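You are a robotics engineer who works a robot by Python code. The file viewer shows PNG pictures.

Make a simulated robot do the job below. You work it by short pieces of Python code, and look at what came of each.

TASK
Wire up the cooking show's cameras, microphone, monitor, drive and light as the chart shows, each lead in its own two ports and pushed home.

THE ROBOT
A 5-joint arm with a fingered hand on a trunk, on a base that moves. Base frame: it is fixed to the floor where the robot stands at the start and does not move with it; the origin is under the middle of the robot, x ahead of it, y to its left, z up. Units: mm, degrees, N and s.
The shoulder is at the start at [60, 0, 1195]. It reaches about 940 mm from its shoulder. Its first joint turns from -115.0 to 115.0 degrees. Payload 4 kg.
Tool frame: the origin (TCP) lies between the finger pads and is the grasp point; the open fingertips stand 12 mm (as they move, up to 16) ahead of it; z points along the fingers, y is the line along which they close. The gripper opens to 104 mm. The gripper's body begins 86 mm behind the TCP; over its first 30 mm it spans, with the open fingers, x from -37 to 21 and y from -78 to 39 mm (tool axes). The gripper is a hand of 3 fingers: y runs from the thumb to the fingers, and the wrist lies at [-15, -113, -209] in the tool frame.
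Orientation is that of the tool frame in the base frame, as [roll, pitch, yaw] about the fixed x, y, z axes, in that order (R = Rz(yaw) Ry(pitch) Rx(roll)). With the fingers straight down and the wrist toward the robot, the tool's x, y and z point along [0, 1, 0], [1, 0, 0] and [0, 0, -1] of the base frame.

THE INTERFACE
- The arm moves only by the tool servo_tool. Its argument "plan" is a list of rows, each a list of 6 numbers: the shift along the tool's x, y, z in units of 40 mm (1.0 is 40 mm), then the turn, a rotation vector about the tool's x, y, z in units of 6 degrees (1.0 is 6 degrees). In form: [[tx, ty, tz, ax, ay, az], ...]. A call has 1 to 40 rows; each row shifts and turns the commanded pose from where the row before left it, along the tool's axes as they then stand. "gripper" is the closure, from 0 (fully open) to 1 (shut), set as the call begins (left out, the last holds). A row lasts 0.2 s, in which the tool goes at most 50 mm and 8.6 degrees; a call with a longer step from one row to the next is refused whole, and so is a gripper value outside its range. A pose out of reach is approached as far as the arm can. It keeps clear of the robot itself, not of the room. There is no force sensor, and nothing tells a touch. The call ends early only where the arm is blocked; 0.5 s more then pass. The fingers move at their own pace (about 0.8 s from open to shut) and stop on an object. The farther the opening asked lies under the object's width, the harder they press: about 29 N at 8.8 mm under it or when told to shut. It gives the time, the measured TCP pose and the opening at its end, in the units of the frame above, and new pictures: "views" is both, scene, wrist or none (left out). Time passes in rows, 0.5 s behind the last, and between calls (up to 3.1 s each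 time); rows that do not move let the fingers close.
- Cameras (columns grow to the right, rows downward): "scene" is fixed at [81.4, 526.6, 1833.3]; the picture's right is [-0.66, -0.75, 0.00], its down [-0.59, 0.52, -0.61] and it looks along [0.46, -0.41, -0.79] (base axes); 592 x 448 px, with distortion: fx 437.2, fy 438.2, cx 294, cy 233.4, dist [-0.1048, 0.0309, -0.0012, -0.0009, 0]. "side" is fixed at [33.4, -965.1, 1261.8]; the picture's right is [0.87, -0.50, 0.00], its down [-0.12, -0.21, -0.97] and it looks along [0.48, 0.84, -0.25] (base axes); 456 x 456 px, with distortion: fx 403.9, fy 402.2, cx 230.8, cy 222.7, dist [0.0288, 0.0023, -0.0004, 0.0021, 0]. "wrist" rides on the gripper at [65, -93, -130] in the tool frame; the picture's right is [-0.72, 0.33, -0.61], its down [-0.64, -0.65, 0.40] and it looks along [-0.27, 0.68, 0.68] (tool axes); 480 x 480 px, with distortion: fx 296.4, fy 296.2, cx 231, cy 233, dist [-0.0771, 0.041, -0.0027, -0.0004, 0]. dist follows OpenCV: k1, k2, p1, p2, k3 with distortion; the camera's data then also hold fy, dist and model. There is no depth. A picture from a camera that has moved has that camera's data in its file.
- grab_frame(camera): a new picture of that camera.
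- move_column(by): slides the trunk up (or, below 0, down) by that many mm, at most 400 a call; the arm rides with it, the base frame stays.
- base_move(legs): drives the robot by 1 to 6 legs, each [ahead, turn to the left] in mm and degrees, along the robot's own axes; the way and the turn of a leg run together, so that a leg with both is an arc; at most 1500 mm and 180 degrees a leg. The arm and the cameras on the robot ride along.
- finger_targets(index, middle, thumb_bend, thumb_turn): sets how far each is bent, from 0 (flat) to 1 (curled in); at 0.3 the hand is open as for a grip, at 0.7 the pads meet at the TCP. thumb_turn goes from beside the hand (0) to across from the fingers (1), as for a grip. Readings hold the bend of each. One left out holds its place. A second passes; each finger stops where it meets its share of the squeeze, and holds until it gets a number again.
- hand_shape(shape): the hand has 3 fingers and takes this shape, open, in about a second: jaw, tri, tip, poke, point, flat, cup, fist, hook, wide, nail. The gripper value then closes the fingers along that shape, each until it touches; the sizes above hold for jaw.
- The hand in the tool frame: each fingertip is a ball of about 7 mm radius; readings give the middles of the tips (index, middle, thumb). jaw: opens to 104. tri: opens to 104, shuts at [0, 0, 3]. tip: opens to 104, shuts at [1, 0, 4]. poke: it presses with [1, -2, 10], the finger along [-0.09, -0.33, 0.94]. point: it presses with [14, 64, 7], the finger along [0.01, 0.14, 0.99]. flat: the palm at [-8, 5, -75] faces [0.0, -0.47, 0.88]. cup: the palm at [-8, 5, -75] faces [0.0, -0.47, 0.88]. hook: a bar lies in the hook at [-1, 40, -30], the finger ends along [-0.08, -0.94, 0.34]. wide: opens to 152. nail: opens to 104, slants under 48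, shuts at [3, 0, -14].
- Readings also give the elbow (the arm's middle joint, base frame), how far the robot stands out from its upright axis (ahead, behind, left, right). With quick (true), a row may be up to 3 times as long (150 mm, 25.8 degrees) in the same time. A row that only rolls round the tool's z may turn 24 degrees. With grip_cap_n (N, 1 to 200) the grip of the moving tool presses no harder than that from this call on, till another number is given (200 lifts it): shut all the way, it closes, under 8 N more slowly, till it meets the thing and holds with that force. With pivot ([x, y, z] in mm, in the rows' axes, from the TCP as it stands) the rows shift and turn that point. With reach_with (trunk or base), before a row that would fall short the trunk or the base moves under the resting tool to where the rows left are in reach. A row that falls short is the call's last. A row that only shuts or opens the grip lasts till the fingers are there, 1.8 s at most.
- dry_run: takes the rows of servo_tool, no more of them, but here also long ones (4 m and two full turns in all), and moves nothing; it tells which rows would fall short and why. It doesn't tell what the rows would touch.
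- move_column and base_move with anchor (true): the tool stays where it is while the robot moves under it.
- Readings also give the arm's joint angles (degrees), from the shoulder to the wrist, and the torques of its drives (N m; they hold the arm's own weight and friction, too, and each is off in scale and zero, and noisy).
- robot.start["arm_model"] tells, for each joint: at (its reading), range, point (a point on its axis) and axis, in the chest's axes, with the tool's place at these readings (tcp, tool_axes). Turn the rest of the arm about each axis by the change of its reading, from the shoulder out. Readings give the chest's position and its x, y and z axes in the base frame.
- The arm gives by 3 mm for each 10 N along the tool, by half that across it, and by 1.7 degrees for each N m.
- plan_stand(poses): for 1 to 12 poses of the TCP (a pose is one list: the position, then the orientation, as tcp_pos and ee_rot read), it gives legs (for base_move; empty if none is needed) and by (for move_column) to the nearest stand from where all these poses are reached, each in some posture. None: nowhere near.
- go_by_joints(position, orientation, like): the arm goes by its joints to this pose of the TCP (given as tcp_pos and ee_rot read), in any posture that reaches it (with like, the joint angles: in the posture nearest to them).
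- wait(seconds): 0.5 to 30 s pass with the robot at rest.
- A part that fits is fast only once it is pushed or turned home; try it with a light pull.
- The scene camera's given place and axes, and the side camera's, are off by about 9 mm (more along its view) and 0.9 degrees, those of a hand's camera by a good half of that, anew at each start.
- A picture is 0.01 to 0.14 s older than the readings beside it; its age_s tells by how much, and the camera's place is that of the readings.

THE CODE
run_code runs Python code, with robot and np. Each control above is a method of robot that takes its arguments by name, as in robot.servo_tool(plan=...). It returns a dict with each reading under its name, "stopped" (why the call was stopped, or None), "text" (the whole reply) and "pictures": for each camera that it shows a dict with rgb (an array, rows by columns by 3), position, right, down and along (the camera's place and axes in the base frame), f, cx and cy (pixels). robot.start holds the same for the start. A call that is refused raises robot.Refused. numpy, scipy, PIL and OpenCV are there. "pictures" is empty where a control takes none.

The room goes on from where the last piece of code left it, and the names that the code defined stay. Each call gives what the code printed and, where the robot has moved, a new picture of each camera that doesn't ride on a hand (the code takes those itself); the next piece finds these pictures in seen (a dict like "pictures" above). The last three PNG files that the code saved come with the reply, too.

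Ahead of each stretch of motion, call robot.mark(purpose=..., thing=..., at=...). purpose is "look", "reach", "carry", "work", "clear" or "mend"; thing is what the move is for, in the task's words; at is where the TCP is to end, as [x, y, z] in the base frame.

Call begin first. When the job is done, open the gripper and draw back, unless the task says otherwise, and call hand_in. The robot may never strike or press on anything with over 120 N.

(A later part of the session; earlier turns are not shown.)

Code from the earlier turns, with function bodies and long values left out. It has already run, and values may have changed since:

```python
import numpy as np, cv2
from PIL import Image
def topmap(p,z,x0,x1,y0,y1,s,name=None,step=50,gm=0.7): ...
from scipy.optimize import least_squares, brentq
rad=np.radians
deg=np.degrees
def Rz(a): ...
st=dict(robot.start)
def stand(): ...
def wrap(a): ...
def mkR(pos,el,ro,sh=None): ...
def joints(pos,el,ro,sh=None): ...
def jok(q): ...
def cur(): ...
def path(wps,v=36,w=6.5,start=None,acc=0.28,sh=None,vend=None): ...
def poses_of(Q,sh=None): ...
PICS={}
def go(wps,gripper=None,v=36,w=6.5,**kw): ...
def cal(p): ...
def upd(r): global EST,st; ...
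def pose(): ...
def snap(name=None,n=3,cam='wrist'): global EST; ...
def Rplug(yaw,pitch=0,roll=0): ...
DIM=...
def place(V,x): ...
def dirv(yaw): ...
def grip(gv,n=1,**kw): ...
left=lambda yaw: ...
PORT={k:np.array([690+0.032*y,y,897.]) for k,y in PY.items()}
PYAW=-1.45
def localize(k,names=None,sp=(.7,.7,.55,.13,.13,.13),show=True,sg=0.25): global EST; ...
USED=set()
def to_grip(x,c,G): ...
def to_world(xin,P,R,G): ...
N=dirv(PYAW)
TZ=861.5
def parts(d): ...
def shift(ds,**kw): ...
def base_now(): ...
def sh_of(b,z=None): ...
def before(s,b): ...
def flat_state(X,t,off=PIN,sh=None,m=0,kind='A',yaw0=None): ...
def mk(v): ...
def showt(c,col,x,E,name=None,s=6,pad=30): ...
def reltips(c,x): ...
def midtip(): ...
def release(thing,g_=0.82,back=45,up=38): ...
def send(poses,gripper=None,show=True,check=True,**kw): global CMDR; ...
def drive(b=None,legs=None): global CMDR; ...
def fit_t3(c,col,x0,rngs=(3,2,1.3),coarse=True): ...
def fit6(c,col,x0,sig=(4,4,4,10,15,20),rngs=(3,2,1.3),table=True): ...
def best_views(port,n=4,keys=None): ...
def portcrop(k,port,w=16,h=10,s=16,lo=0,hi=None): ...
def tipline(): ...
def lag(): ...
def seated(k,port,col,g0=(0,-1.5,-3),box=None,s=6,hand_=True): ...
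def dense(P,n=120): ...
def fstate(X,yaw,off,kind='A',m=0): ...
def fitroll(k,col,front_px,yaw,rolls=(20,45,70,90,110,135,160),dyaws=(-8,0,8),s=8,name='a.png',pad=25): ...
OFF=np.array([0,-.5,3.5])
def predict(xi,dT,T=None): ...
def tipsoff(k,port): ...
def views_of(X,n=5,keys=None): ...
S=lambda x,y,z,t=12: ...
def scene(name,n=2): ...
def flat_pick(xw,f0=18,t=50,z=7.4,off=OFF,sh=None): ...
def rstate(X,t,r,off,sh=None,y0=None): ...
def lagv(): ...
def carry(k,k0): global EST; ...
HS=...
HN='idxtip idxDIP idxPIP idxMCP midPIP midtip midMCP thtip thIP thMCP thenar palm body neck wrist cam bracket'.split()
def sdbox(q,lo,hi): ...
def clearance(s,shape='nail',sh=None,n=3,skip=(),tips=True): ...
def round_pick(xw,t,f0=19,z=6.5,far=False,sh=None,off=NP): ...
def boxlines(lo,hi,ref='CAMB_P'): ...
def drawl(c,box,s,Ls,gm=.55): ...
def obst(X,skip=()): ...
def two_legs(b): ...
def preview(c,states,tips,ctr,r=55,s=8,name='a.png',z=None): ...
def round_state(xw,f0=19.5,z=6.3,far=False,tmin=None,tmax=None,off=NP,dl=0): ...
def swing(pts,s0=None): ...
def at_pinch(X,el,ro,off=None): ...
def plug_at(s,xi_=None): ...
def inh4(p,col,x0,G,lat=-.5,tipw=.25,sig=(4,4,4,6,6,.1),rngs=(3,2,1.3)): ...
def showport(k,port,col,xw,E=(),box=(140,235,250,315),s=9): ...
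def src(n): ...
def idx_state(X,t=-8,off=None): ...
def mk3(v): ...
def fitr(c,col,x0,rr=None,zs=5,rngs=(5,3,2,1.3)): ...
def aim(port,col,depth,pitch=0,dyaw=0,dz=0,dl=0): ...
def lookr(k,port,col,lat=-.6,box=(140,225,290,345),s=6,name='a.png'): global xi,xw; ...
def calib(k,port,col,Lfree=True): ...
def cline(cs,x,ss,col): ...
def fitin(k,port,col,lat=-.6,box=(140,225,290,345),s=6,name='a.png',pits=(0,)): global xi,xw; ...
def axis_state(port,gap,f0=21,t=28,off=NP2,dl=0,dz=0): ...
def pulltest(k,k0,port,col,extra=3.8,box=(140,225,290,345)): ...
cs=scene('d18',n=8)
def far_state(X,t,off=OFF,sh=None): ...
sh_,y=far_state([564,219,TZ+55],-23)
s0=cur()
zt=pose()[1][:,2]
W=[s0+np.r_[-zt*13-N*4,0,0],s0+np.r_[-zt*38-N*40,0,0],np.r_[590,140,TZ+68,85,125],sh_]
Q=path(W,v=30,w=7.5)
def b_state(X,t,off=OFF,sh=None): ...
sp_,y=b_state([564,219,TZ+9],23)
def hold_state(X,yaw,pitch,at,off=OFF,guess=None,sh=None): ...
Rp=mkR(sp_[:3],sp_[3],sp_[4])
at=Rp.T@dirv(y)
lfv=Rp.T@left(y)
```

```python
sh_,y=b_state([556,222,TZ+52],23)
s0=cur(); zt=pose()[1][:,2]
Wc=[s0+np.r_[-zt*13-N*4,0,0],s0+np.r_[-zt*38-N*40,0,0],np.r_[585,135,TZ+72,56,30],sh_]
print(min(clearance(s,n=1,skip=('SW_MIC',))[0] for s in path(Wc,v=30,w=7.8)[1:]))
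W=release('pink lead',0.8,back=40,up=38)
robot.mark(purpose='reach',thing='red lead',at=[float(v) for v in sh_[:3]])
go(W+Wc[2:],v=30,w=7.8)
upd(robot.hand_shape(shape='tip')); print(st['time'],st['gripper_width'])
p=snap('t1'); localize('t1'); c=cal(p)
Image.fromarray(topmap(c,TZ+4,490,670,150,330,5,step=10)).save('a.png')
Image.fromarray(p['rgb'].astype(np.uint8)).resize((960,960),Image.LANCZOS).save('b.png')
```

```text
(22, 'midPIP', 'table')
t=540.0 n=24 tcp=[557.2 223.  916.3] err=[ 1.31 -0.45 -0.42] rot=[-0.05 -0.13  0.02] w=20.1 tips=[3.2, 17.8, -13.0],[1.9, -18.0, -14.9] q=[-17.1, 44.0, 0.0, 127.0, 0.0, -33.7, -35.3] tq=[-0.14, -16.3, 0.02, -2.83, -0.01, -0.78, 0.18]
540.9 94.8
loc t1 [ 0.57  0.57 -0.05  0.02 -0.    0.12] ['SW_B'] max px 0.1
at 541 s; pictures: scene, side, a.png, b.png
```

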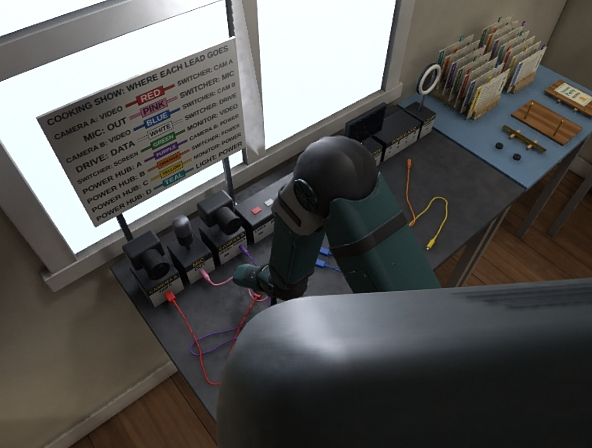

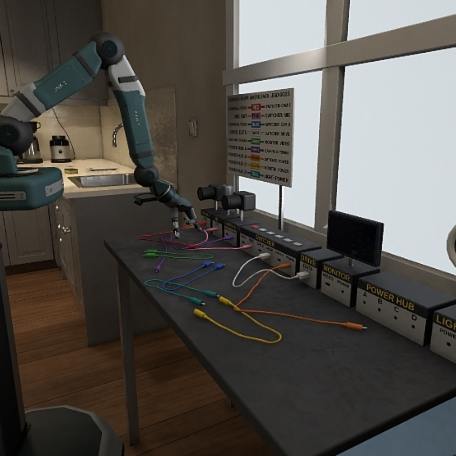

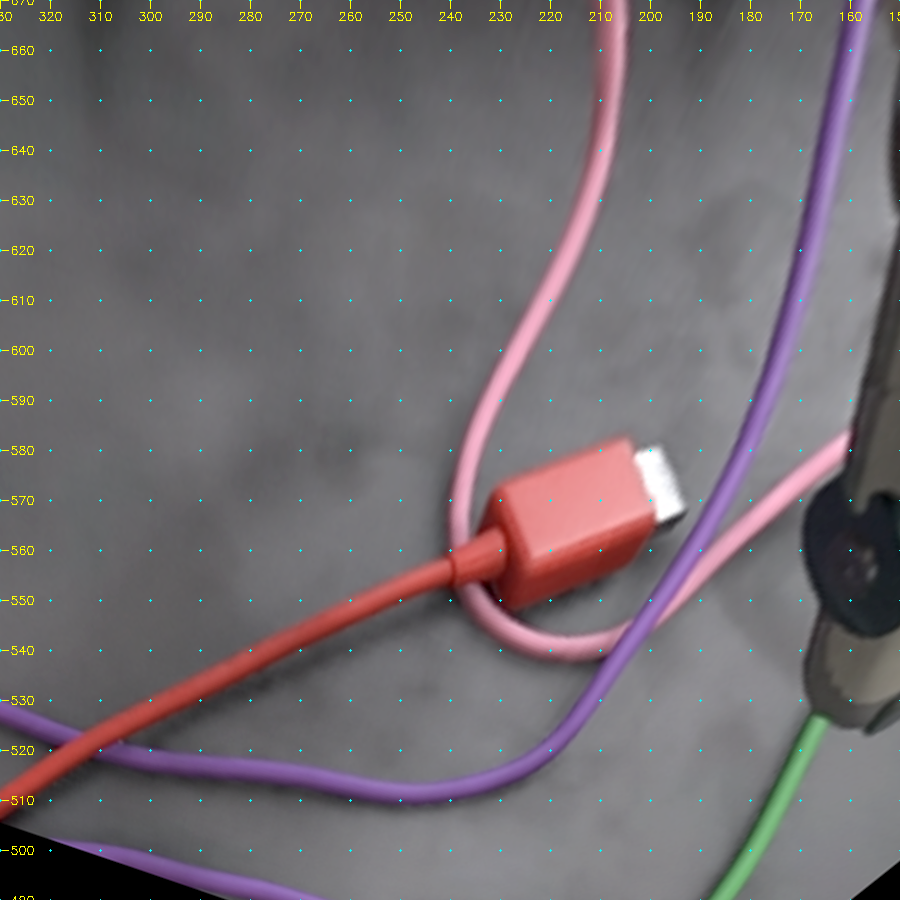

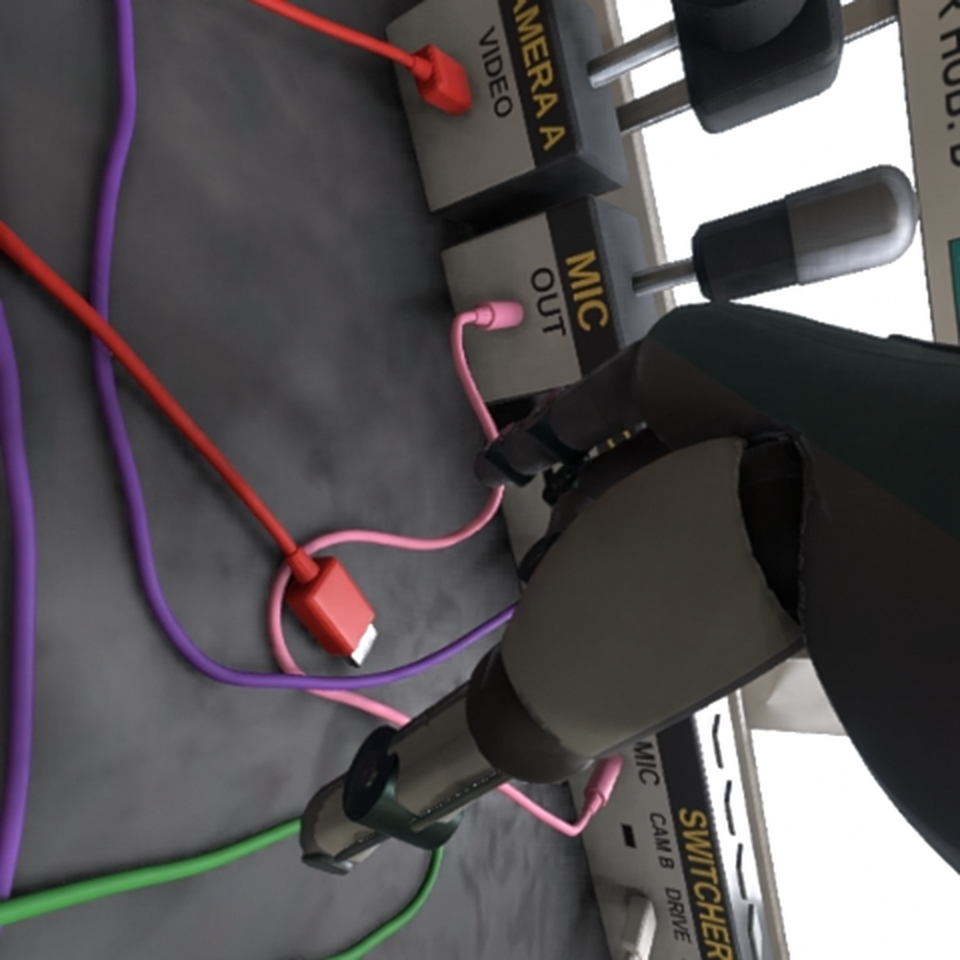

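```python
c=cal(PICS['t1'])
xw,E,res,sd=fit_t3(c,'red',[570,203,-68]); print(xw,res)
x6,E,res,sc=fit6(c,'red',xw); print(x6,res)
showt(c,'red',x6,E,name='b.png',s=8)
def tips_for(g,shape='tip'):
    o=(1-g)*104; return [[1.5,o/2+7,3.5],[1,-o/2-8,3]]
for k in PICS:
    q=PICS[k]
    if 'st' in q and q['st'].get('shape')=='tip' and 20<q['st']['gripper_width']<45: print(k,q['st']['gripper_width'],q['st']['fingertips'])
X=xw[:3]-dirv(xw[3])*12; X[2]=TZ+9
for t_ in (20,23,26,29): print(t_,b_state(X,t_)[1])
preview(c,[b_state(X,24)[0]],[[1,21,3.5],[0,-22,3]],X,r=50,s=8,name='a.png',z=TZ+2)
```

```text
[568.01 205.   867.35 -68.76   0.     0.  ] [0.12]
[569.31 204.28 865.88 -67.08  -2.8    0.45] [0.09]
a1 30.7 [[0.2, 23.0, 4.2], [-9.0, -4.0, -47.5], [0.0, -25.0, 2.6]]
s1 30.7 [[0.2, 23.0, 4.2], [-9.0, -4.0, -47.5], [0.0, -25.0, 2.6]]
d1 30.7 [[0.2, 23.0, 4.2], [-9.0, -4.0, -47.5], [0.0, -25.0, 2.6]]
a2 30.7 [[0.2, 23.0, 4.2], [-9.0, -4.0, -47.5], [0.0, -25.0, 2.6]]
a3 30.7 [[0.2, 23.0, 4.2], [-9.0, -4.0, -47.5], [0.0, -25.0, 2.6]]
a4 28.4 [[0.0, 22.4, 4.4], [-9.0, -4.0, -47.5], [0.0, -23.1, 3.7]]
a5 28.4 [[0.0, 22.4, 4.4], [-9.0, -4.0, -47.5], [0.0, -23.1, 3.7]]
a6 28.7 [[-0.1, 20.6, 3.9], [-9.0, -4.0, -47.5], [0.9, -23.2, 2.5]]
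a9 25.4 [[0.7, 18.2, 4.2], [-8.9, -4.0, -46.8], [-0.1, -19.9, 2.6]]
e2 25.5 [[0.8, 18.9, 4.3], [-8.4, -4.4, -48.0], [0.4, -20.0, 3.2]]
e3 25.4 [[0.7, 19.4, 4.5], [-8.4, -4.4, -48.0], [0.4, -20.0, 3.2]]
e6 24.2 [[0.9, 19.4, 3.9], [-9.0, -3.8, -46.7], [0.7, -20.0, 3.0]]
g1 23.7 [[-0.5, 19.1, 4.0], [-8.6, -4.0, -46.8], [-0.7, -20.3, 3.1]]
h1 24.3 [[0.2, 19.3, 5.0], [-8.6, -2.6, -46.9], [-0.1, -20.7, 3.0]]
m2 23.6 [[-0.2, 20.5, 3.8], [-9.3, -4.2, -47.3], [-0.3, -20.1, 3.0]]
m8 26.1 [[0.1, 20.9, 3.5], [-9.1, -3.1, -47.7], [0.0, -21.6, 2.5]]
m9 26.1 [[0.1, 20.9, 3.5], [-9.1, -3.1, -47.7], [0.0, -21.6, 2.5]]
o1 34.8 [[0.2, 23.3, 3.9], [-8.3, -2.9, -47.2], [0.7, -25.1, 2.9]]
o2 24.1 [[0.3, 20.1, 3.9], [-9.1, -3.4, -46.8], [-0.1, -21.1, 3.0]]
o4 31.2 [[0.3, 20.6, 4.3], [-9.1, -3.4, -46.8], [0.7, -22.2, 3.5]]
p1 33.9 [[-0.5, 23.9, 3.7], [-9.5, -3.1, -47.2], [0.3, -25.8, 2.5]]
p2 41.5 [[-0.3, 27.7, 4.0], [-9.5, -3.1, -47.2], [-0.3, -29.8, 3.2]]
p3 42.0 [[-0.3, 27.7, 4.0], [-9.5, -3.1, -47.2], [-0.3, -29.8, 3.2]]
p4 41.7 [[-0.3, 27.7, 4.0], [-9.5, -3.1, -47.2], [-0.3, -29.8, 3.2]]
d13 41.7 [[-0.3, 27.7, 4.0], [-9.5, -3.1, -47.2], [-0.3, -29.8, 3.2]]
p5 40.7 [[0.3, 25.8, 3.7], [-9.5, -3.1, -47.2], [-0.1, -26.6, 2.4]]
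p9 28.3 [[-0.4, 20.0, 2.3], [-7.7, -3.3, -59.0], [0.7, -21.5, 2.7]]
p10 20.3 [[1.1, 14.1, 2.0], [-9.4, -3.9, -56.3], [2.0, -14.6, 1.7]]
20 -69.33310164503996
23 -66.01164961660558
26 -62.9265205706496
29 -60.07629386800042
at 541 s; pictures: b.png, a.png
```

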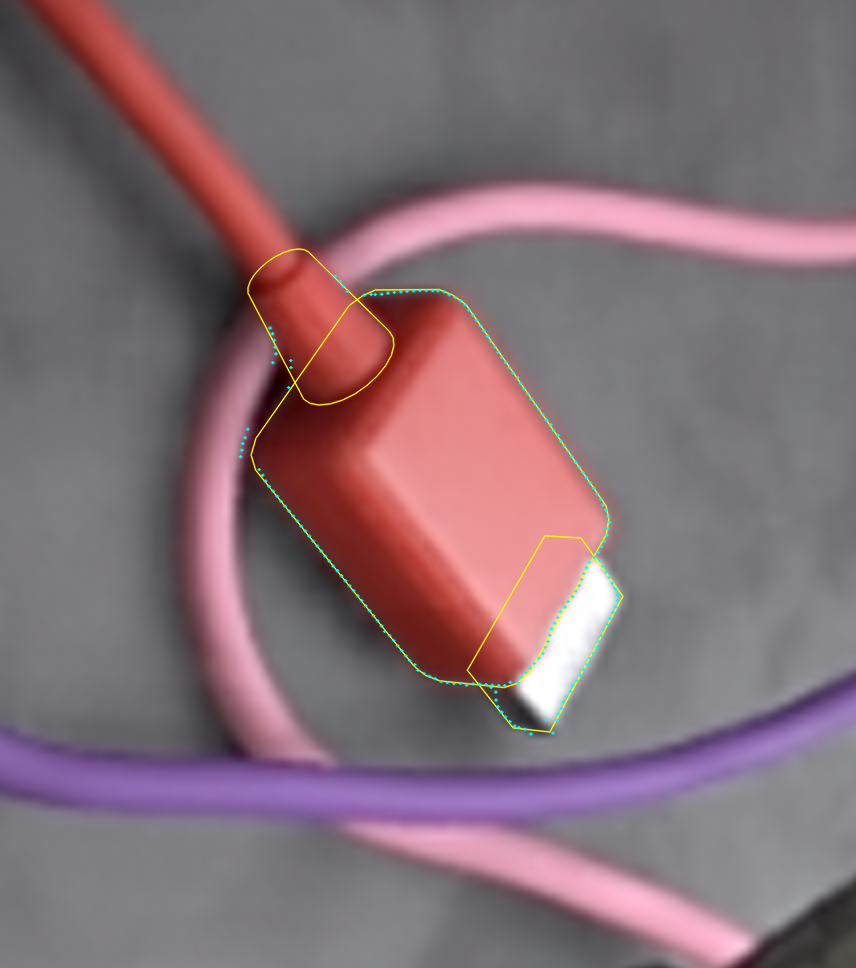

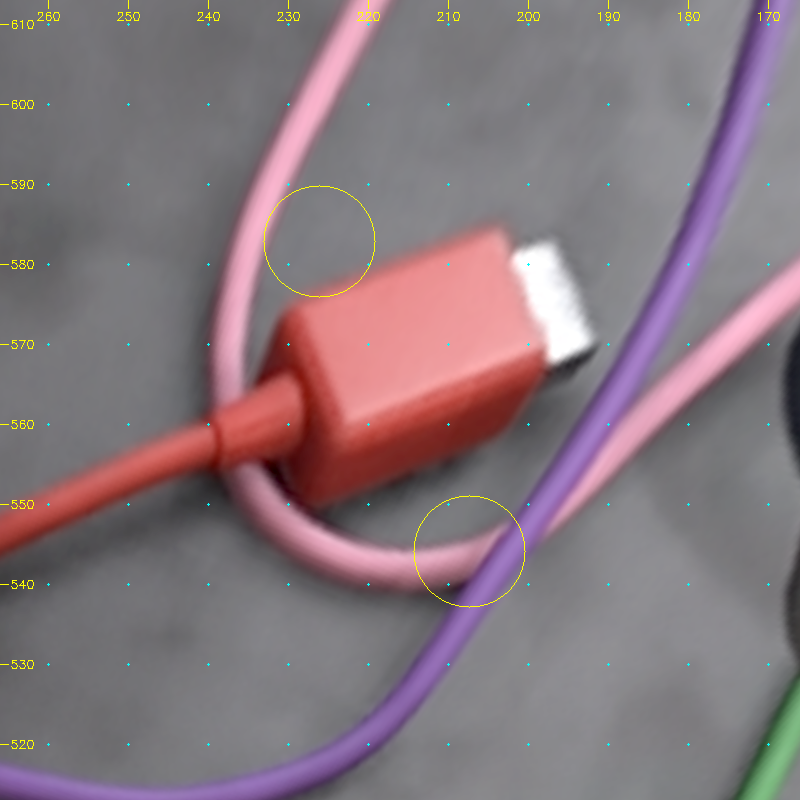

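```python
xw=np.r_[568.5,204.7,TZ+5.85,-68,0,0]
X=xw[:3]-dirv(xw[3])*15+left(xw[3])*2.0; X[2]=TZ+9.6
sp_,y=b_state(X,21.5); sa,_=b_state(X+[0,0,20],21.5); print(y)
robot.mark(purpose='reach',thing='red lead',at=[float(v) for v in sp_[:3]])
go([sa,sp_],gripper=0.735,v=10,grip_cap_n=200)
p=snap('t2',2); localize('t2'); c=cal(p)
x6,E,res,sc=fit6(c,'red',xw); print(x6,res,reltips(c,x6))
showt(c,'red',x6,E,name='a.png',s=6,pad=40)
```

```text
-67.26881027394471
t=542.9 n=8 tcp=[565.7 221.4 874.5] err=[1.   0.67 0.14] rot=[-0.24 -0.2   0.21] w=25.6 tips=[0.5, 20.1, 4.4],[-0.5, -22.4, 3.3] q=[-16.5, 51.4, 0.0, 122.2, 0.0, -35.7, -33.6] tq=[-0.41, -17.18, 0.16, -2.63, -0.02, -0.72, 0.08]
loc t2 [ 0.08 -0.09  0.38 -0.08 -0.05  0.  ] ['SW_B'] max px 0.08
[569.28 204.59 866.04 -69.31  -0.81   0.97] [0.11] [[-16.4   22.32   5.02]
 [-14.23 -20.13   6.39]]
at 543 s; pictures: scene, side, a.png
```

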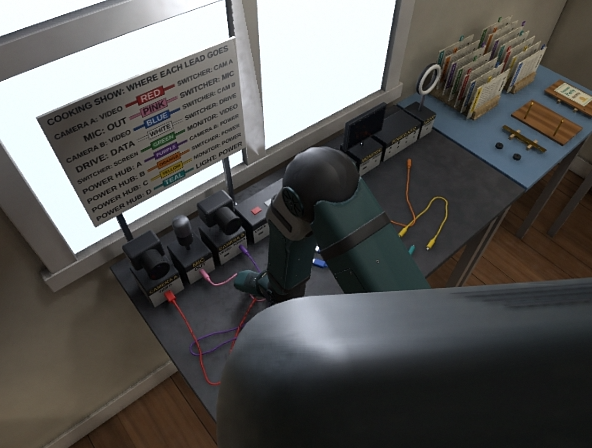

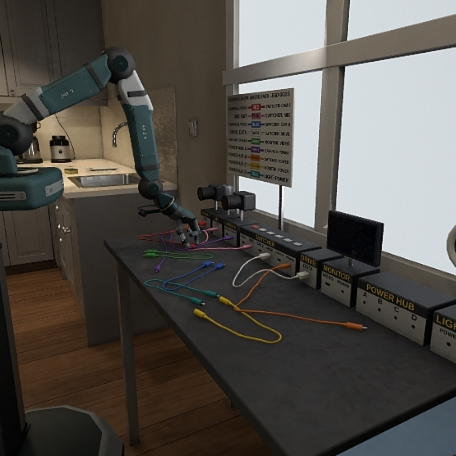

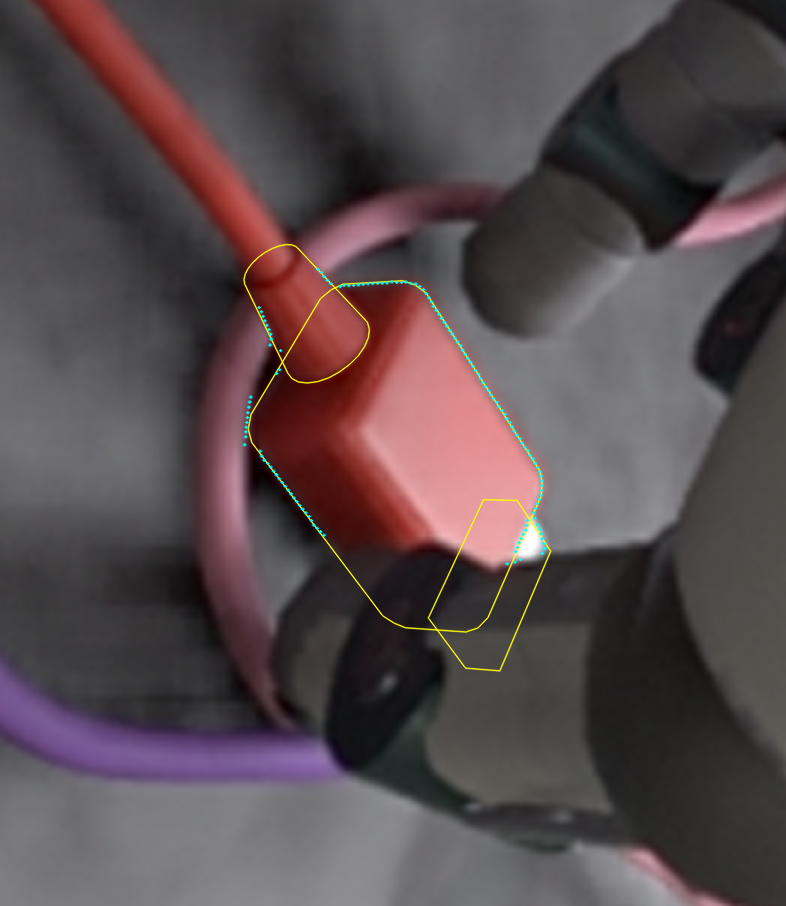

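```python
shift([[0.5,0.2,-1.8]])
grip(1.0,grip_cap_n=6)
p=snap('t3',2); localize('t3'); c=cal(p)
x6,E,res,sc=fit6(c,'red',x6); print(x6,res,reltips(c,x6))
showt(c,'red',x6,E,name='a.png',s=6,pad=40)
```

```text
t=543.4 n=1 tcp=[564.2 220.8 874.3] err=[-1.69 -0.47  0.78] rot=[-0.12  0.07  0.02] w=26.9 tips=[0.5, 20.1, 4.4],[-0.8, -21.1, 3.3] q=[-16.6, 51.6, 0.0, 122.0, 0.0, -35.8, -33.6] tq=[0.19, -15.56, 0.12, -2.62, -0.02, -0.3, 0.08]
t=544.2 tcp=[564.9, 221.6, 874.3] w=12.7 tips=[[1.1, 12.8, 5.2], [-9.6, -3.2, -46.9], [0.3, -19.1, 3.8]] bend=[0.64, 0.93, 0.63, 1.0] tq=[0.16, -16.32, 0.12, -2.81, 0.0, -0.51, 0.11]
loc t3 [ 0.05 -0.12  0.41 -0.08 -0.05 -0.  ] ['SW_B'] max px 0.08
[567.3  204.1  866.67 -68.11  -0.68   0.73] [0.08] [[-15.98  16.23   2.68]
 [-15.21 -15.66   4.35]]
at 544 s; pictures: scene, side, a.png
```

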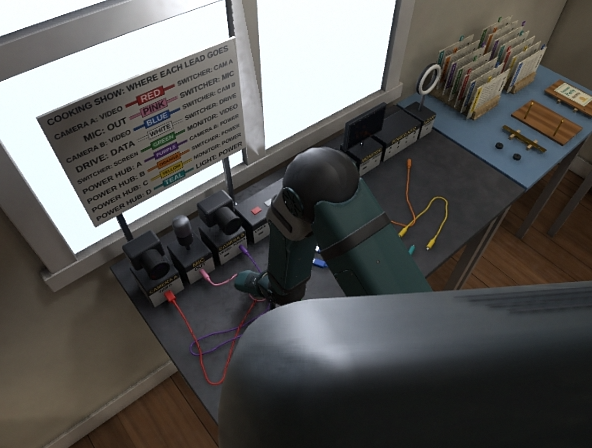

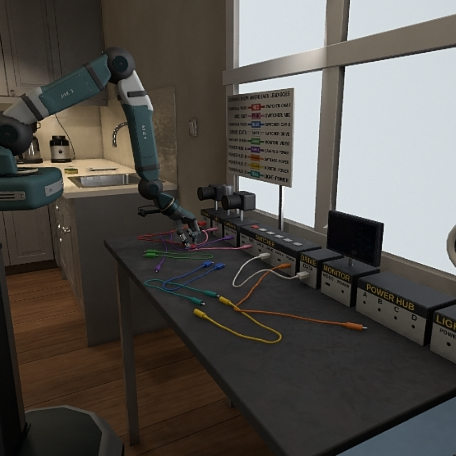

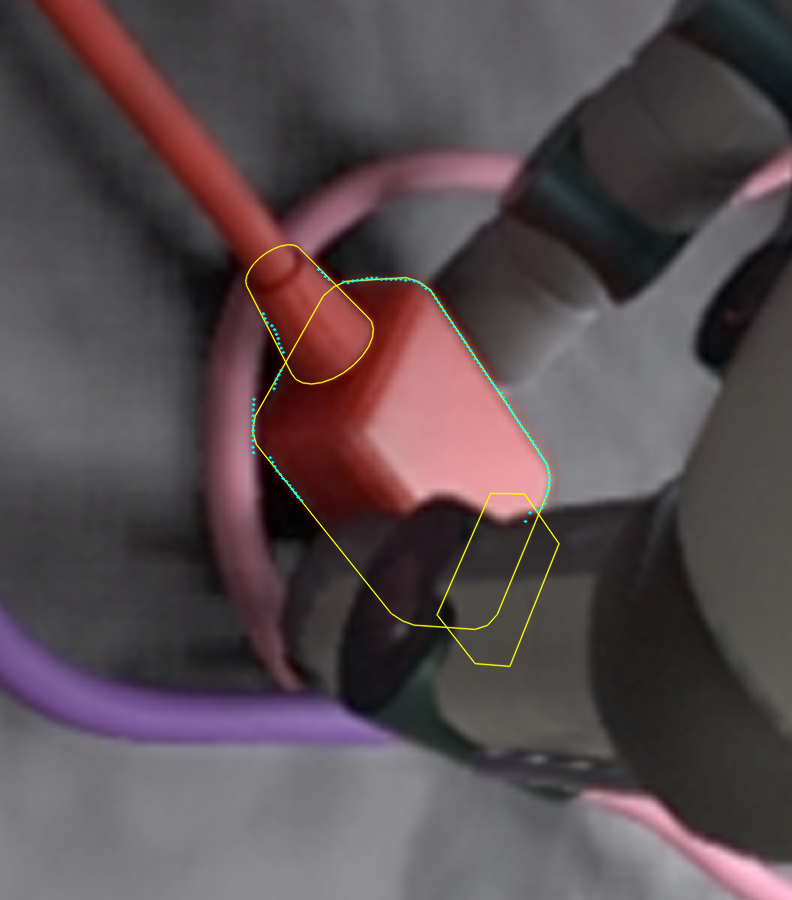

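```python
P,R=pose(); at=R.T@dirv(-68); mid=midtip(); lfv=R.T@left(-68); X0=P+R@mid
W=[]; s=cur()
for X,yw,pit in (([X0[0]+1,X0[1]+2,TZ+24],-64,0),([578,245,TZ+38],-35,-5),([594,275,TZ+32],8,-10),([600,284,TZ+19],22,-12)):
    s=hold_state(X,yw,pit,at,off=mid,guess=s); W.append(s)
print(W[-1],clearance(W[-1],'tip'),deg(np.arcsin((mkR(s[:3],s[3],s[4])@lfv)[2])))
robot.mark(purpose='carry',thing='red lead',at=[float(v) for v in W[-1][:3]])
go(W,v=14,w=7)
p=snap('t4',2); localize('t4'); c=cal(p); print(c['P']+np.array(c['tips'])@c['R'].T-[0,0,TZ])
xg=to_grip(x6,cal(PICS['t3']),np.eye(3)); x0=to_world(xg,c['P'],c['R'],np.eye(3))
x7,E,res,sc=fit6(c,'red',x0,table=False); print(x0,x7,res,place(np.vstack(parts(DIM['hdmi'])),x7)[:,2].min()-TZ)
showt(c,'red',x7,E,name='a.png',s=4,pad=90)
```

```text
[ 597.31  288.59  882.03   85.14 -118.9 ] [(2, 'idxtip', 'table'), (3, 'idxDIP', 'table'), (9, 'idxPIP', 'table')] -39.31865255973643
t=548.4 n=19 tcp=[597.3 287.8 880.1] err=[-0.01 -0.79 -1.93] rot=[-0.08  0.01  0.05] w=6.2 tips=[1.3, 9.9, 4.8],[-0.9, -16.6, 3.1] q=[-27.6, 54.6, 0.0, 96.5, 0.0, 24.1, -118.8] tq=[-0.44, -20.03, 0.14, -4.82, -0.01, 0.11, 0.04]
[[594.49 291.78   8.59]
 [580.16 320.    66.34]
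 [606.76 276.73  26.83]]
[614.99 287.01 872.96  21.46 -12.45 -39.81] [615.79 286.38 871.84  20.59 -16.28 -46.8 ] [0.06] 1.543043077730772
at 549 s; pictures: scene, side, a.png
```

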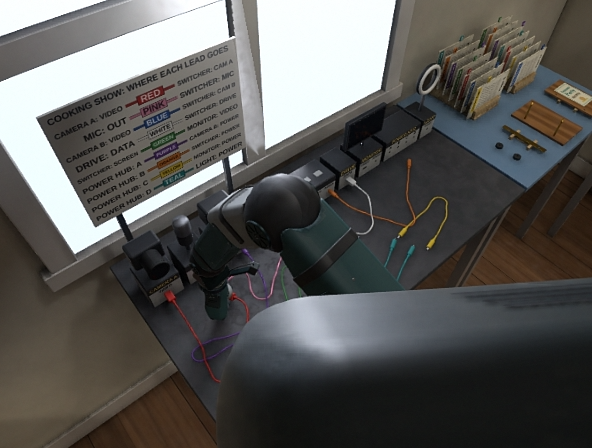

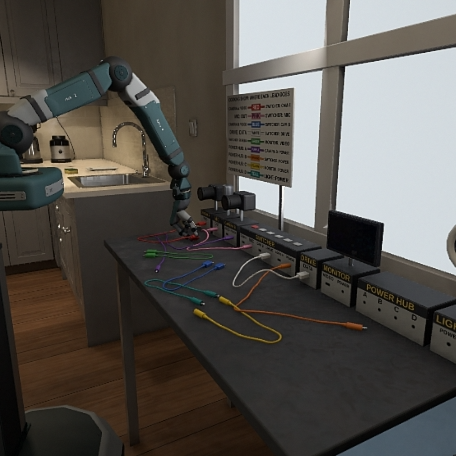

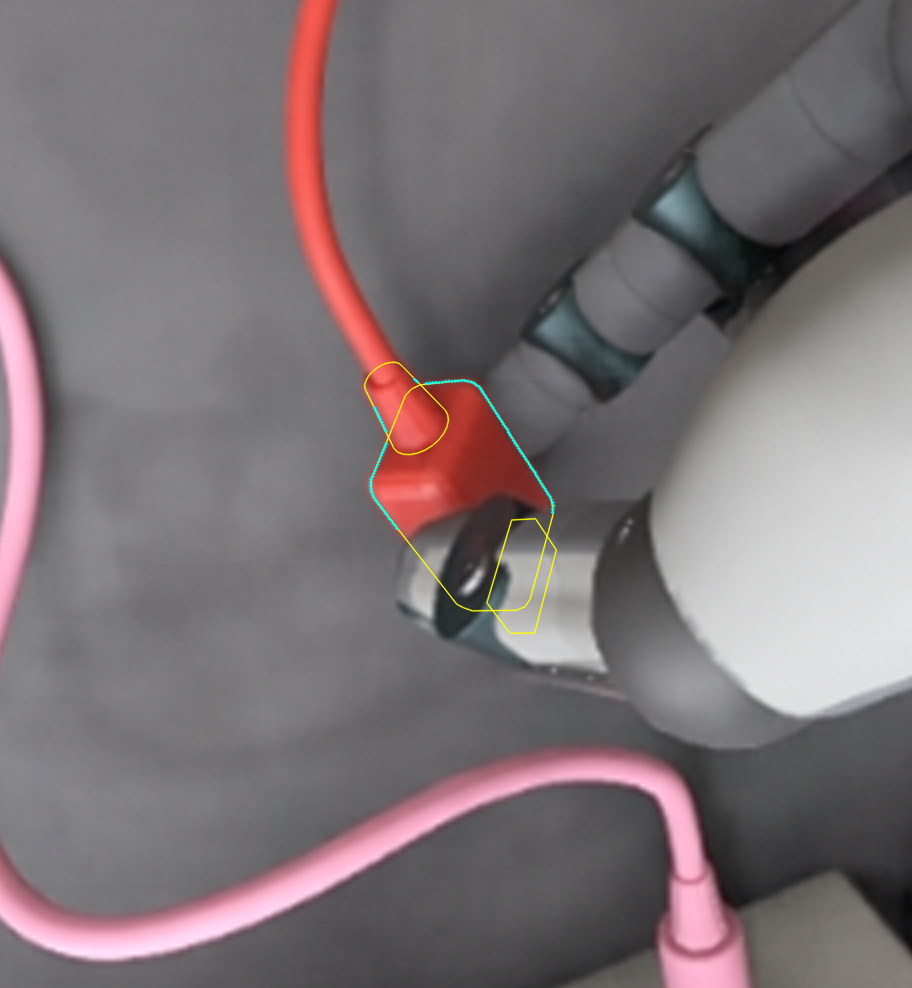

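```python
s0=cur()
robot.mark(purpose='clear',thing='red lead',at=[float(v) for v in s0[:3]+[-20,10,60]])
send(poses_of([s0+[0,0,1.5,0,0],s0+[0,0,3.5,0,0],s0+[0,1,9,0,0],s0+[-2,3,22,0,0],s0+[-6,5,40,-1,2],s0+[-10,6,52,-2,4]]),gripper=0.76,grip_cap_n=200)
p=snap('t5',2); localize('t5'); c=cal(p)
Image.fromarray(topmap(c,TZ+6,490,670,200,380,5,step=10)).save('a.png')
```

```text
t=550.8 n=6 tcp=[588.3 295.2 932.9] err=[0.61 0.78 0.75] rot=[ 0.01 -0.2  -0.05] w=25.2 tips=[-0.1, 20.4, 3.0],[0.1, -20.8, 3.5] q=[-28.4, 46.2, 0.0, 102.2, 0.0, 24.6, -114.7] tq=[0.25, -19.21, 0.23, -4.72, 0.02, -0.02, 0.06]
loc t5 [-0.15 -0.02 -0.09  0.01  0.01 -0.01] ['CAMB_V'] max px 0.01
at 551 s; pictures: scene, side, a.png
```

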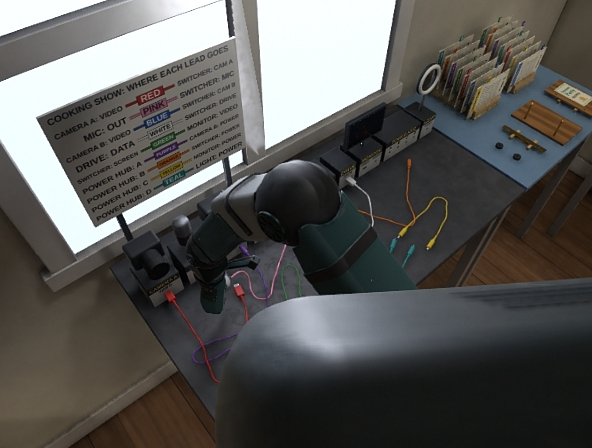

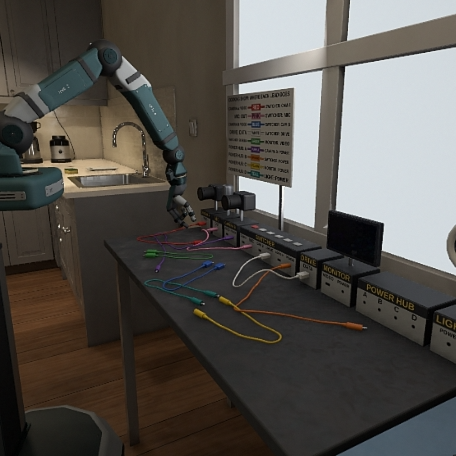

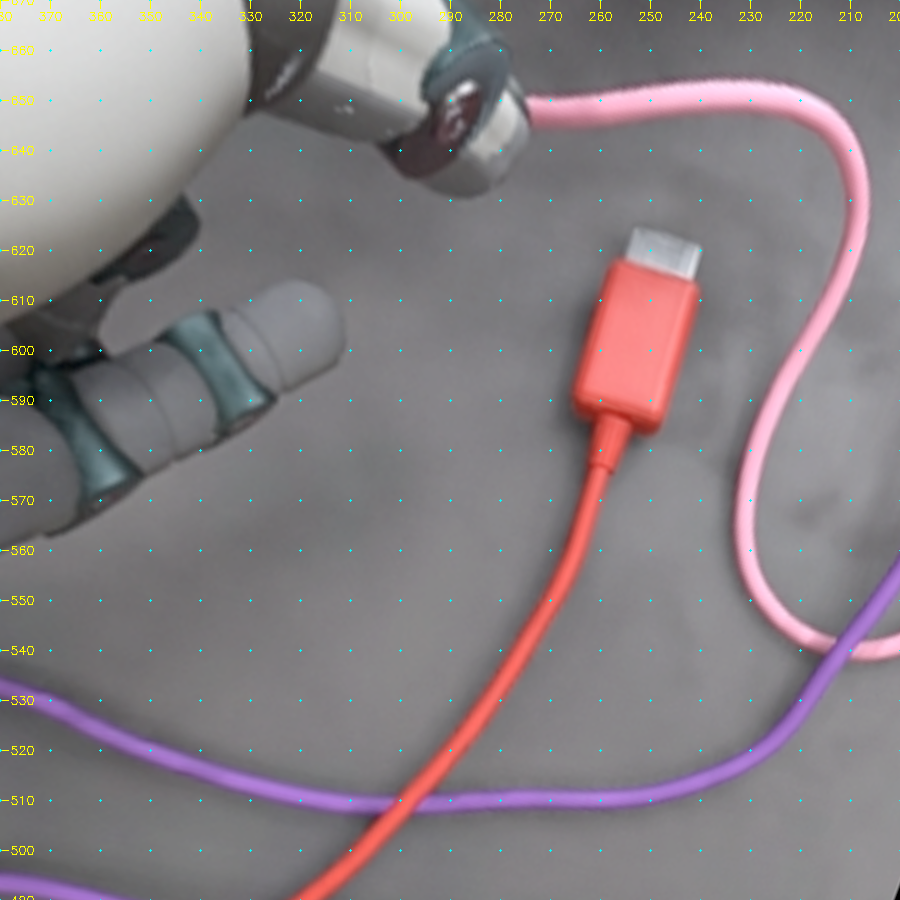

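```python
c=cal(PICS['t5']); xw,E,res,sd=fit_t3(c,'red',[614,249,-15]); print(xw,res); XR=xw.copy()
print(sh_of([224,779,-35])); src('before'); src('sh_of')
def need_t(port,sh,dlt=5,f0=19):
    X=PORT[port]-N*f0
    t=brentq(lambda t:wrap(flat_state(X,t,off=OFF,sh=sh)[1]+dlt-PYAW),5,85); s=flat_state(X,t,off=OFF,sh=sh)[0]
    return round(t,1),joints(s[:3],s[3],s[4],sh).round(0),clearance(s,'tip',sh=sh,n=2,tips=False)
def pick_t(x,sh,f0=19,dlt=0):
    X=np.r_[x[:2],TZ+7.6]-dirv(x[3])*f0
    try: t=brentq(lambda t:wrap(flat_state(X,t,off=OFF,sh=sh)[1]+dlt-x[3]),-60,85)
    except ValueError: return None
    s=flat_state(X,t,off=OFF,sh=sh)[0]
    return round(t,1),joints(s[:3],s[3],s[4],sh).round(0),clearance(s,'tip',sh=sh,n=2,tips=False)
for b in ([224,779,-45],[215,775,-60],[200,770,-60],[235,790,-60]):
    sh=sh_of(b); print(b,sh,np.hypot(b[0]-368,b[1]-460).round(0))
    for port in ('SW_A','SW_B','CAMB_V'): print('  ',port,need_t(port,sh))
    for nm,x in (('R1',XR),('B2',np.r_[567,8,0,22]),('B1',np.r_[551,41,0,22])): print('  ',nm,pick_t(x,sh))
```

```text
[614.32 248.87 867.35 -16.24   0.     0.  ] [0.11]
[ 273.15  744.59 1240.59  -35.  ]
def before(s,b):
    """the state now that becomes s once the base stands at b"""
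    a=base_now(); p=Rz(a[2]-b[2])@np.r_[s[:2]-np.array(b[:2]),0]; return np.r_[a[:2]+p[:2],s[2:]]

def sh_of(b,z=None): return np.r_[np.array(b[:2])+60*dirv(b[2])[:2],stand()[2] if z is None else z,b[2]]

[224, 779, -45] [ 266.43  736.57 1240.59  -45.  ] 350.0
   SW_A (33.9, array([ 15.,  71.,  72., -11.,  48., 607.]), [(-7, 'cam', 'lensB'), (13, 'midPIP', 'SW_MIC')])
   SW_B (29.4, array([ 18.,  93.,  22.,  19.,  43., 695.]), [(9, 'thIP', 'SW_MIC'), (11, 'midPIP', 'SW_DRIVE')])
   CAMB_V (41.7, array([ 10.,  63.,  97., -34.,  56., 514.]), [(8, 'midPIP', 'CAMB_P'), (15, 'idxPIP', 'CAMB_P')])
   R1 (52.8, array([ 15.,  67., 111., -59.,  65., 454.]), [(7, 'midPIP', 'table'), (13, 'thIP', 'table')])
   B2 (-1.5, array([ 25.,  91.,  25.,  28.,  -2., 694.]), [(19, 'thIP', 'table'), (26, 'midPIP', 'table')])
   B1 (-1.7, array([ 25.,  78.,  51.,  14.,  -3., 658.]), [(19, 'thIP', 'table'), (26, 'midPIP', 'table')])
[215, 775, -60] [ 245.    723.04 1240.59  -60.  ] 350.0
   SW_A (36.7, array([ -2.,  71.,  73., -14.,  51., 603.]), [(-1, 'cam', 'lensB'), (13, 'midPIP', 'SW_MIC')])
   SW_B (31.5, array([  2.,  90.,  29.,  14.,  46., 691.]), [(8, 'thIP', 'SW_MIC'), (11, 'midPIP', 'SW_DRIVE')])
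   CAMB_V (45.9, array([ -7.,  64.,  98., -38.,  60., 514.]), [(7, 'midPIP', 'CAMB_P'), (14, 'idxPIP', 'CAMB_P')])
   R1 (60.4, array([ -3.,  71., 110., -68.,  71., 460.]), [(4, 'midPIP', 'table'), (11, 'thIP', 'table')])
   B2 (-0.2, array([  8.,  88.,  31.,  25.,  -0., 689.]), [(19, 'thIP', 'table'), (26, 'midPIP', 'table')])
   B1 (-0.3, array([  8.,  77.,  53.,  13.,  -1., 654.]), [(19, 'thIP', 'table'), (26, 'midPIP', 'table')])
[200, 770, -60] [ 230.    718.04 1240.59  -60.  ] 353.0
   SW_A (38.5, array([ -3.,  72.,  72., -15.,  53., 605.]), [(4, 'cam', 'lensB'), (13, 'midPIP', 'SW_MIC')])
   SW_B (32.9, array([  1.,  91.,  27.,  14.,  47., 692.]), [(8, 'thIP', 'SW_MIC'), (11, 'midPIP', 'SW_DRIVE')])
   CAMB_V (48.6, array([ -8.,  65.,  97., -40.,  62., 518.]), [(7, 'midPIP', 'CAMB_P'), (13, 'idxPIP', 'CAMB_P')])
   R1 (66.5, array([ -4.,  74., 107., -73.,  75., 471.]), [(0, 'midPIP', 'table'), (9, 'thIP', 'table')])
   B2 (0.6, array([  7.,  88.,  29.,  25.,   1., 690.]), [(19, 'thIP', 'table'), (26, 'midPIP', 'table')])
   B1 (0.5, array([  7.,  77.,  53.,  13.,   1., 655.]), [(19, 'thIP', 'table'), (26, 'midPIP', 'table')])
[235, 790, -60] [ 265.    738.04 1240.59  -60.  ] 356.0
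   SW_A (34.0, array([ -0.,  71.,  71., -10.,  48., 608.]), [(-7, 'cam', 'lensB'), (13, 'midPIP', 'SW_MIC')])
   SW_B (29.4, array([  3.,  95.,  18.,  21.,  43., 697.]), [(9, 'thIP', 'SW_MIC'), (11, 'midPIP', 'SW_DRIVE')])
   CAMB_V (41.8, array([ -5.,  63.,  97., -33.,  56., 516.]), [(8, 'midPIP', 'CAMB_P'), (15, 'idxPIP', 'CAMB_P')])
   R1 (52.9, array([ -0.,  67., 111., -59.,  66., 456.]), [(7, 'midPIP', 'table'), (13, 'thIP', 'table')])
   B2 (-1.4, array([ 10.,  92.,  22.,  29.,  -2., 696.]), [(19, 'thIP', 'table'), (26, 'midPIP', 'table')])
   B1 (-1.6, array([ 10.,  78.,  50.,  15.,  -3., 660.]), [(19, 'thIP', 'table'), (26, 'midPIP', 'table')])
at 551 s; pictures: none, as the robot has not moved
```

```python
def simlegs(legs,a=None,n=12):
    a=np.array(base_now() if a is None else a,float); out=[a.copy()]
    for L,th in legs:
        for i in range(n):
            a[:2]+=L/n*np.sinc(th/n/360)*dirv(a[2]+th/n/2)[:2]; a[2]+=th/n; out.append(a.copy())
    return np.array(out)
def legdist(P): 
    d=np.maximum(np.maximum([368,420]-P[:,:2],P[:,:2]-[405,460]),0); return np.hypot(d[:,0],d[:,1]).min()
for b in ([146,740,-80],[140,735,-75]):
    sh=sh_of(b); print(b,sh,np.hypot(b[0]-368,b[1]-460).round(0))
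    for port in ('SW_A','SW_B'): print('  ',port,need_t(port,sh),need_t(port,sh,dlt=2))
    for nm,x in (('R1',XR),('B2',np.r_[567,8,0,22]),('B1',np.r_[551,41,0,22])): print('  ',nm,pick_t(x,sh))
b=np.array([140,737,-75.])
def f(v): return simlegs([[0,-71],[-v[0],0],[-v[1],-42],[-45,58]])[-1][:2]-b[:2]
v=least_squares(f,[300,150]).x; legs=[[0,-71],[-float(v[0]),0],[-float(v[1]),-42],[-45,58]]; P=simlegs(legs); print(legs,P[-1],legdist(P))
```

```text
[146, 740, -80] [ 156.42  680.91 1240.59  -80.  ] 357.0
   SW_A (50.3, array([-29.,  76.,  70., -25.,  63., 611.]), [(12, 'midPIP', 'SW_MIC'), (13, 'idxPIP', 'SW_MIC')]) (43.9, array([-29.,  74.,  68., -18.,  58., 616.]), [(11, 'midPIP', 'SW_MIC'), (14, 'idxPIP', 'SW_MIC')])
   SW_B (41.4, array([-25.,  92.,  29.,   6.,  56., 691.]), [(7, 'thIP', 'SW_MIC'), (10, 'midPIP', 'SW_DRIVE')]) (36.5, array([-25.,  97.,  17.,  16.,  51., 697.]), [(8, 'thIP', 'SW_MIC'), (9, 'midPIP', 'SW_DRIVE')])
   R1 None
   B2 (5.0, array([-19.,  87.,  32.,  24.,   8., 688.]), [(19, 'thIP', 'table'), (25, 'midPIP', 'table')])
   B1 (5.0, array([-19.,  77.,  54.,  12.,   8., 653.]), [(19, 'thIP', 'table'), (25, 'midPIP', 'table')])
[140, 735, -75] [ 155.53  677.04 1240.59  -75.  ] 357.0
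   SW_A (50.8, array([-24.,  75.,  71., -26.,  64., 608.]), [(12, 'midPIP', 'SW_MIC'), (13, 'idxPIP', 'SW_MIC')]) (44.3, array([-24.,  74.,  69., -19.,  58., 613.]), [(11, 'midPIP', 'SW_MIC'), (14, 'idxPIP', 'SW_MIC')])
   SW_B (41.7, array([-20.,  91.,  32.,   4.,  56., 688.]), [(7, 'thIP', 'SW_MIC'), (10, 'midPIP', 'SW_DRIVE')]) (36.8, array([-20.,  93.,  24.,  13.,  51., 694.]), [(8, 'thIP', 'SW_MIC'), (9, 'midPIP', 'SW_DRIVE')])
   R1 None
   B2 (5.1, array([-14.,  86.,  34.,  22.,   8., 685.]), [(19, 'thIP', 'table'), (25, 'midPIP', 'table')])
   B1 (5.2, array([-14.,  76.,  55.,  11.,   9., 650.]), [(19, 'thIP', 'table'), (25, 'midPIP', 'table')])
[[0, -71], [-134.56090295405917, 0], [-312.7385031828439, -42], [-45, 58]] [140.   737.   -74.81] 334.0063894141972
at 551 s; pictures: none, as the robot has not moved
```

```python
b=np.array([140,737,-75.])
for a0,a1 in ((-71,-52),(-70,-56),(-69,-60)):
    a2=b[2]-(base_now()[2]+a0+a1)
    def f(v): return simlegs([[0,a0],[-v[0],0],[-v[1],a1],[-35,a2]])[-1][:2]-b[:2]
    v=least_squares(f,[300,150]).x; legs=[[0,a0],[-float(v[0]),0],[-float(v[1]),a1],[-35,float(a2)]]; P=simlegs(legs); print(legs,P[-1],legdist(P))
sh=sh_of(b); hv,y=flat_state(np.array([575,255,TZ+75.]),50,off=OFF,sh=sh); sb=before(hv,b); print(hv,sb,cur(),joints(sb[:3],sb[3],sb[4]))
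a=base_now()
for q in P[::4]:
    X=q[:2]+(Rz(q[2]-a[2])@np.r_[sb[:2]-a[:2],0])[:2]; s=np.r_[X,sb[2:]]; print(q.round(0),X.round(0),clearance(s,'tip',sh=sh_of(q),n=1))
print(min(clearance(s,'tip',n=1)[0] for s in path([sb],v=40,w=8)),len(path([sb],v=40,w=8)))
```

```text
[[0, -71], [-207.1232630968631, 0], [-257.4660149950469, -52], [-35, 67.81030527753958]] [140. 737. -75.] 342.4151148407071
[[0, -70], [-211.40939821663721, 0], [-256.71810711747946, -56], [-35, 70.81030527753958]] [140. 737. -75.] 343.0972973047009
[[0, -69], [-215.34222325436608, 0], [-256.630429783717, -60], [-35, 73.81030527753958]] [140. 737. -75.] 343.6713550882777
[572.29 254.72 938.75  30.89  63.21] [656.95 356.31 938.75  30.89  63.21] [ 588.49  295.29  932.78   82.91 -114.82] [-25.79  54.83 115.92 -49.85  63.21 431.6 ]
[ 14. 277. -20.] [657. 356.] [(18, 'idxDIP', 'boxes')]
[ 14. 277. -43.] [637.  99.] [(38, 'idxtip', 'SW_MIC')]
[ 14. 277. -66.] [ 518. -130.] [(68, 'idxtip', 'table')]
[ 14. 277. -89.] [ 319. -295.] [(68, 'idxtip', 'table')]
[ 13. 348. -89.] [ 317. -223.] [(68, 'idxtip', 'table')]
[ 11. 420. -89.] [ 316. -151.] [(68, 'idxtip', 'table')]
[ 10. 492. -89.] [314. -80.] [(68, 'idxtip', 'table')]
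[  23.  576. -109.] [114. -65.] [(68, 'idxtip', 'table')]
[  64.  651. -129.] [-70.  17.] [(68, 'idxtip', 'table')]
[ 128.  707. -149.] [-215.  157.] [(68, 'idxtip', 'table')]
[ 136.  715. -124.] [54. 72.] [(68, 'idxtip', 'table')]
[ 141.  725. -100.] [333. 107.] [(68, 'idxtip', 'table')]
[140. 737. -75.] [572. 255.] [(68, 'idxtip', 'table')]
(18, 'idxDIP', 'boxes') 27
at 551 s; pictures: none, as the robot has not moved
```

```python
b=np.array([147,744,-85.]); a0,a1=-70,-56; a2=b[2]-(base_now()[2]+a0+a1)
def f(v): return simlegs([[0,a0],[-v[0],0],[-v[1],a1],[-35,a2]])[-1][:2]-b[:2]
v=least_squares(f,[300,150]).x; legs=[[0,a0],[-float(v[0]),0],[-float(v[1]),a1],[-35,float(a2)]]; P=simlegs(legs); print(legs,P[-1],legdist(P))
sh=sh_of(b); hv,y=flat_state(np.array([530,270,TZ+85.]),46,off=OFF,sh=sh); sb=before(hv,b); print(sb,joints(sb[:3],sb[3],sb[4]))
Wd=[np.r_[cur()[:2]*.5+sb[:2]*.5+[-15,0],TZ+95,62,-40],sb]; Q=path(Wd,v=40,w=8.2); print(len(Q),min(clearance(s,'tip',n=1)[0] for s in Q))
a=base_now(); print(min(clearance(np.r_[q[:2]+(Rz(q[2]-a[2])@np.r_[sb[:2]-a[:2],0])[:2],sb[2:]],'tip',sh=sh_of(q),n=1)[0] for q in P))
```

```text
[[0, -70], [-211.20243846849013, 0], [-265.90983944827417, -56], [-35, 60.810305277539584]] [147. 744. -85.] 345.8280416856765
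[604.33 423.03 948.93  33.7   59.84] [-33.25  49.91 122.99 -49.2   59.84 396.99]
25 (43, 'idxPIP', 'lensA')
(35, 'idxPIP', 'lensB')
at 551 s; pictures: none, as the robot has not moved
```

```python
robot.mark(purpose='reach',thing='red lead',at=[float(v) for v in hv[:3]])
go(Wd,gripper=0.70,v=40,w=8.2)
r=drive(legs=legs); print(r['text'][:200])
p=snap('t6',2); localize('t6'); c=cal(p)
xw,E,res,sd=fit_t3(c,'red',XR[[0,1,3]]); print(xw,res)
showt(c,'red',xw,E,name='a.png',s=6,pad=60)
for port in ('SW_A','SW_B'): print('  ',port,need_t(port,stand()))
```

```text
t=556.3 n=25 tcp=[603.5 423.6 947.6] err=[-0.83  0.57 -1.33] rot=[ 0.   -0.    0.14] w=30.1 tips=[-0.4, 22.9, 4.0],[-0.3, -24.0, 3.1] q=[-33.3, 50.0, 0.0, 123.1, 0.0, -49.5, 59.7] tq=[-0.16, -17.65, 0.03, -2.93, -0.02, -0.86, 0.02]
base 566.2 [145.   741.4  -85.32] shoulder [ 149.9   681.6  1240.38  -85.32] tcp [522.8, 266.3, 947.7]
time: 566.2
tcp_pos: [522.8, 266.3, 947.7]
ee_rot: [179.8, -45.9, -5.6]
gripper_width: 30.1
shape: tip
bend: [0.57, 0.93, 0.58, 1.0]
fingertips: [[-0.4, 22.9, 4.0], [-8.7, -3.9, -47.0], [-0.3, -24.0, 
loc t6 [-0.15 -2.06 -0.2  -0.01  0.04 -0.02] ['CAMB_V', 'SW_A', 'SW_B', 'SW_SCREEN', 'MON_V'] max px 0.3
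[614.81 248.89 867.35 -16.63   0.     0.  ] [0.3]
   SW_A (51.1, array([-35.,  76.,  69., -25.,  64., 615.]), [(12, 'midPIP', 'SW_MIC'), (13, 'idxPIP', 'SW_MIC')])
   SW_B (42.0, array([-30.,  94.,  24.,   8.,  56., 694.]), [(7, 'thIP', 'SW_MIC'), (10, 'midPIP', 'SW_DRIVE')])
at 566 s; pictures: scene, side, a.png
```

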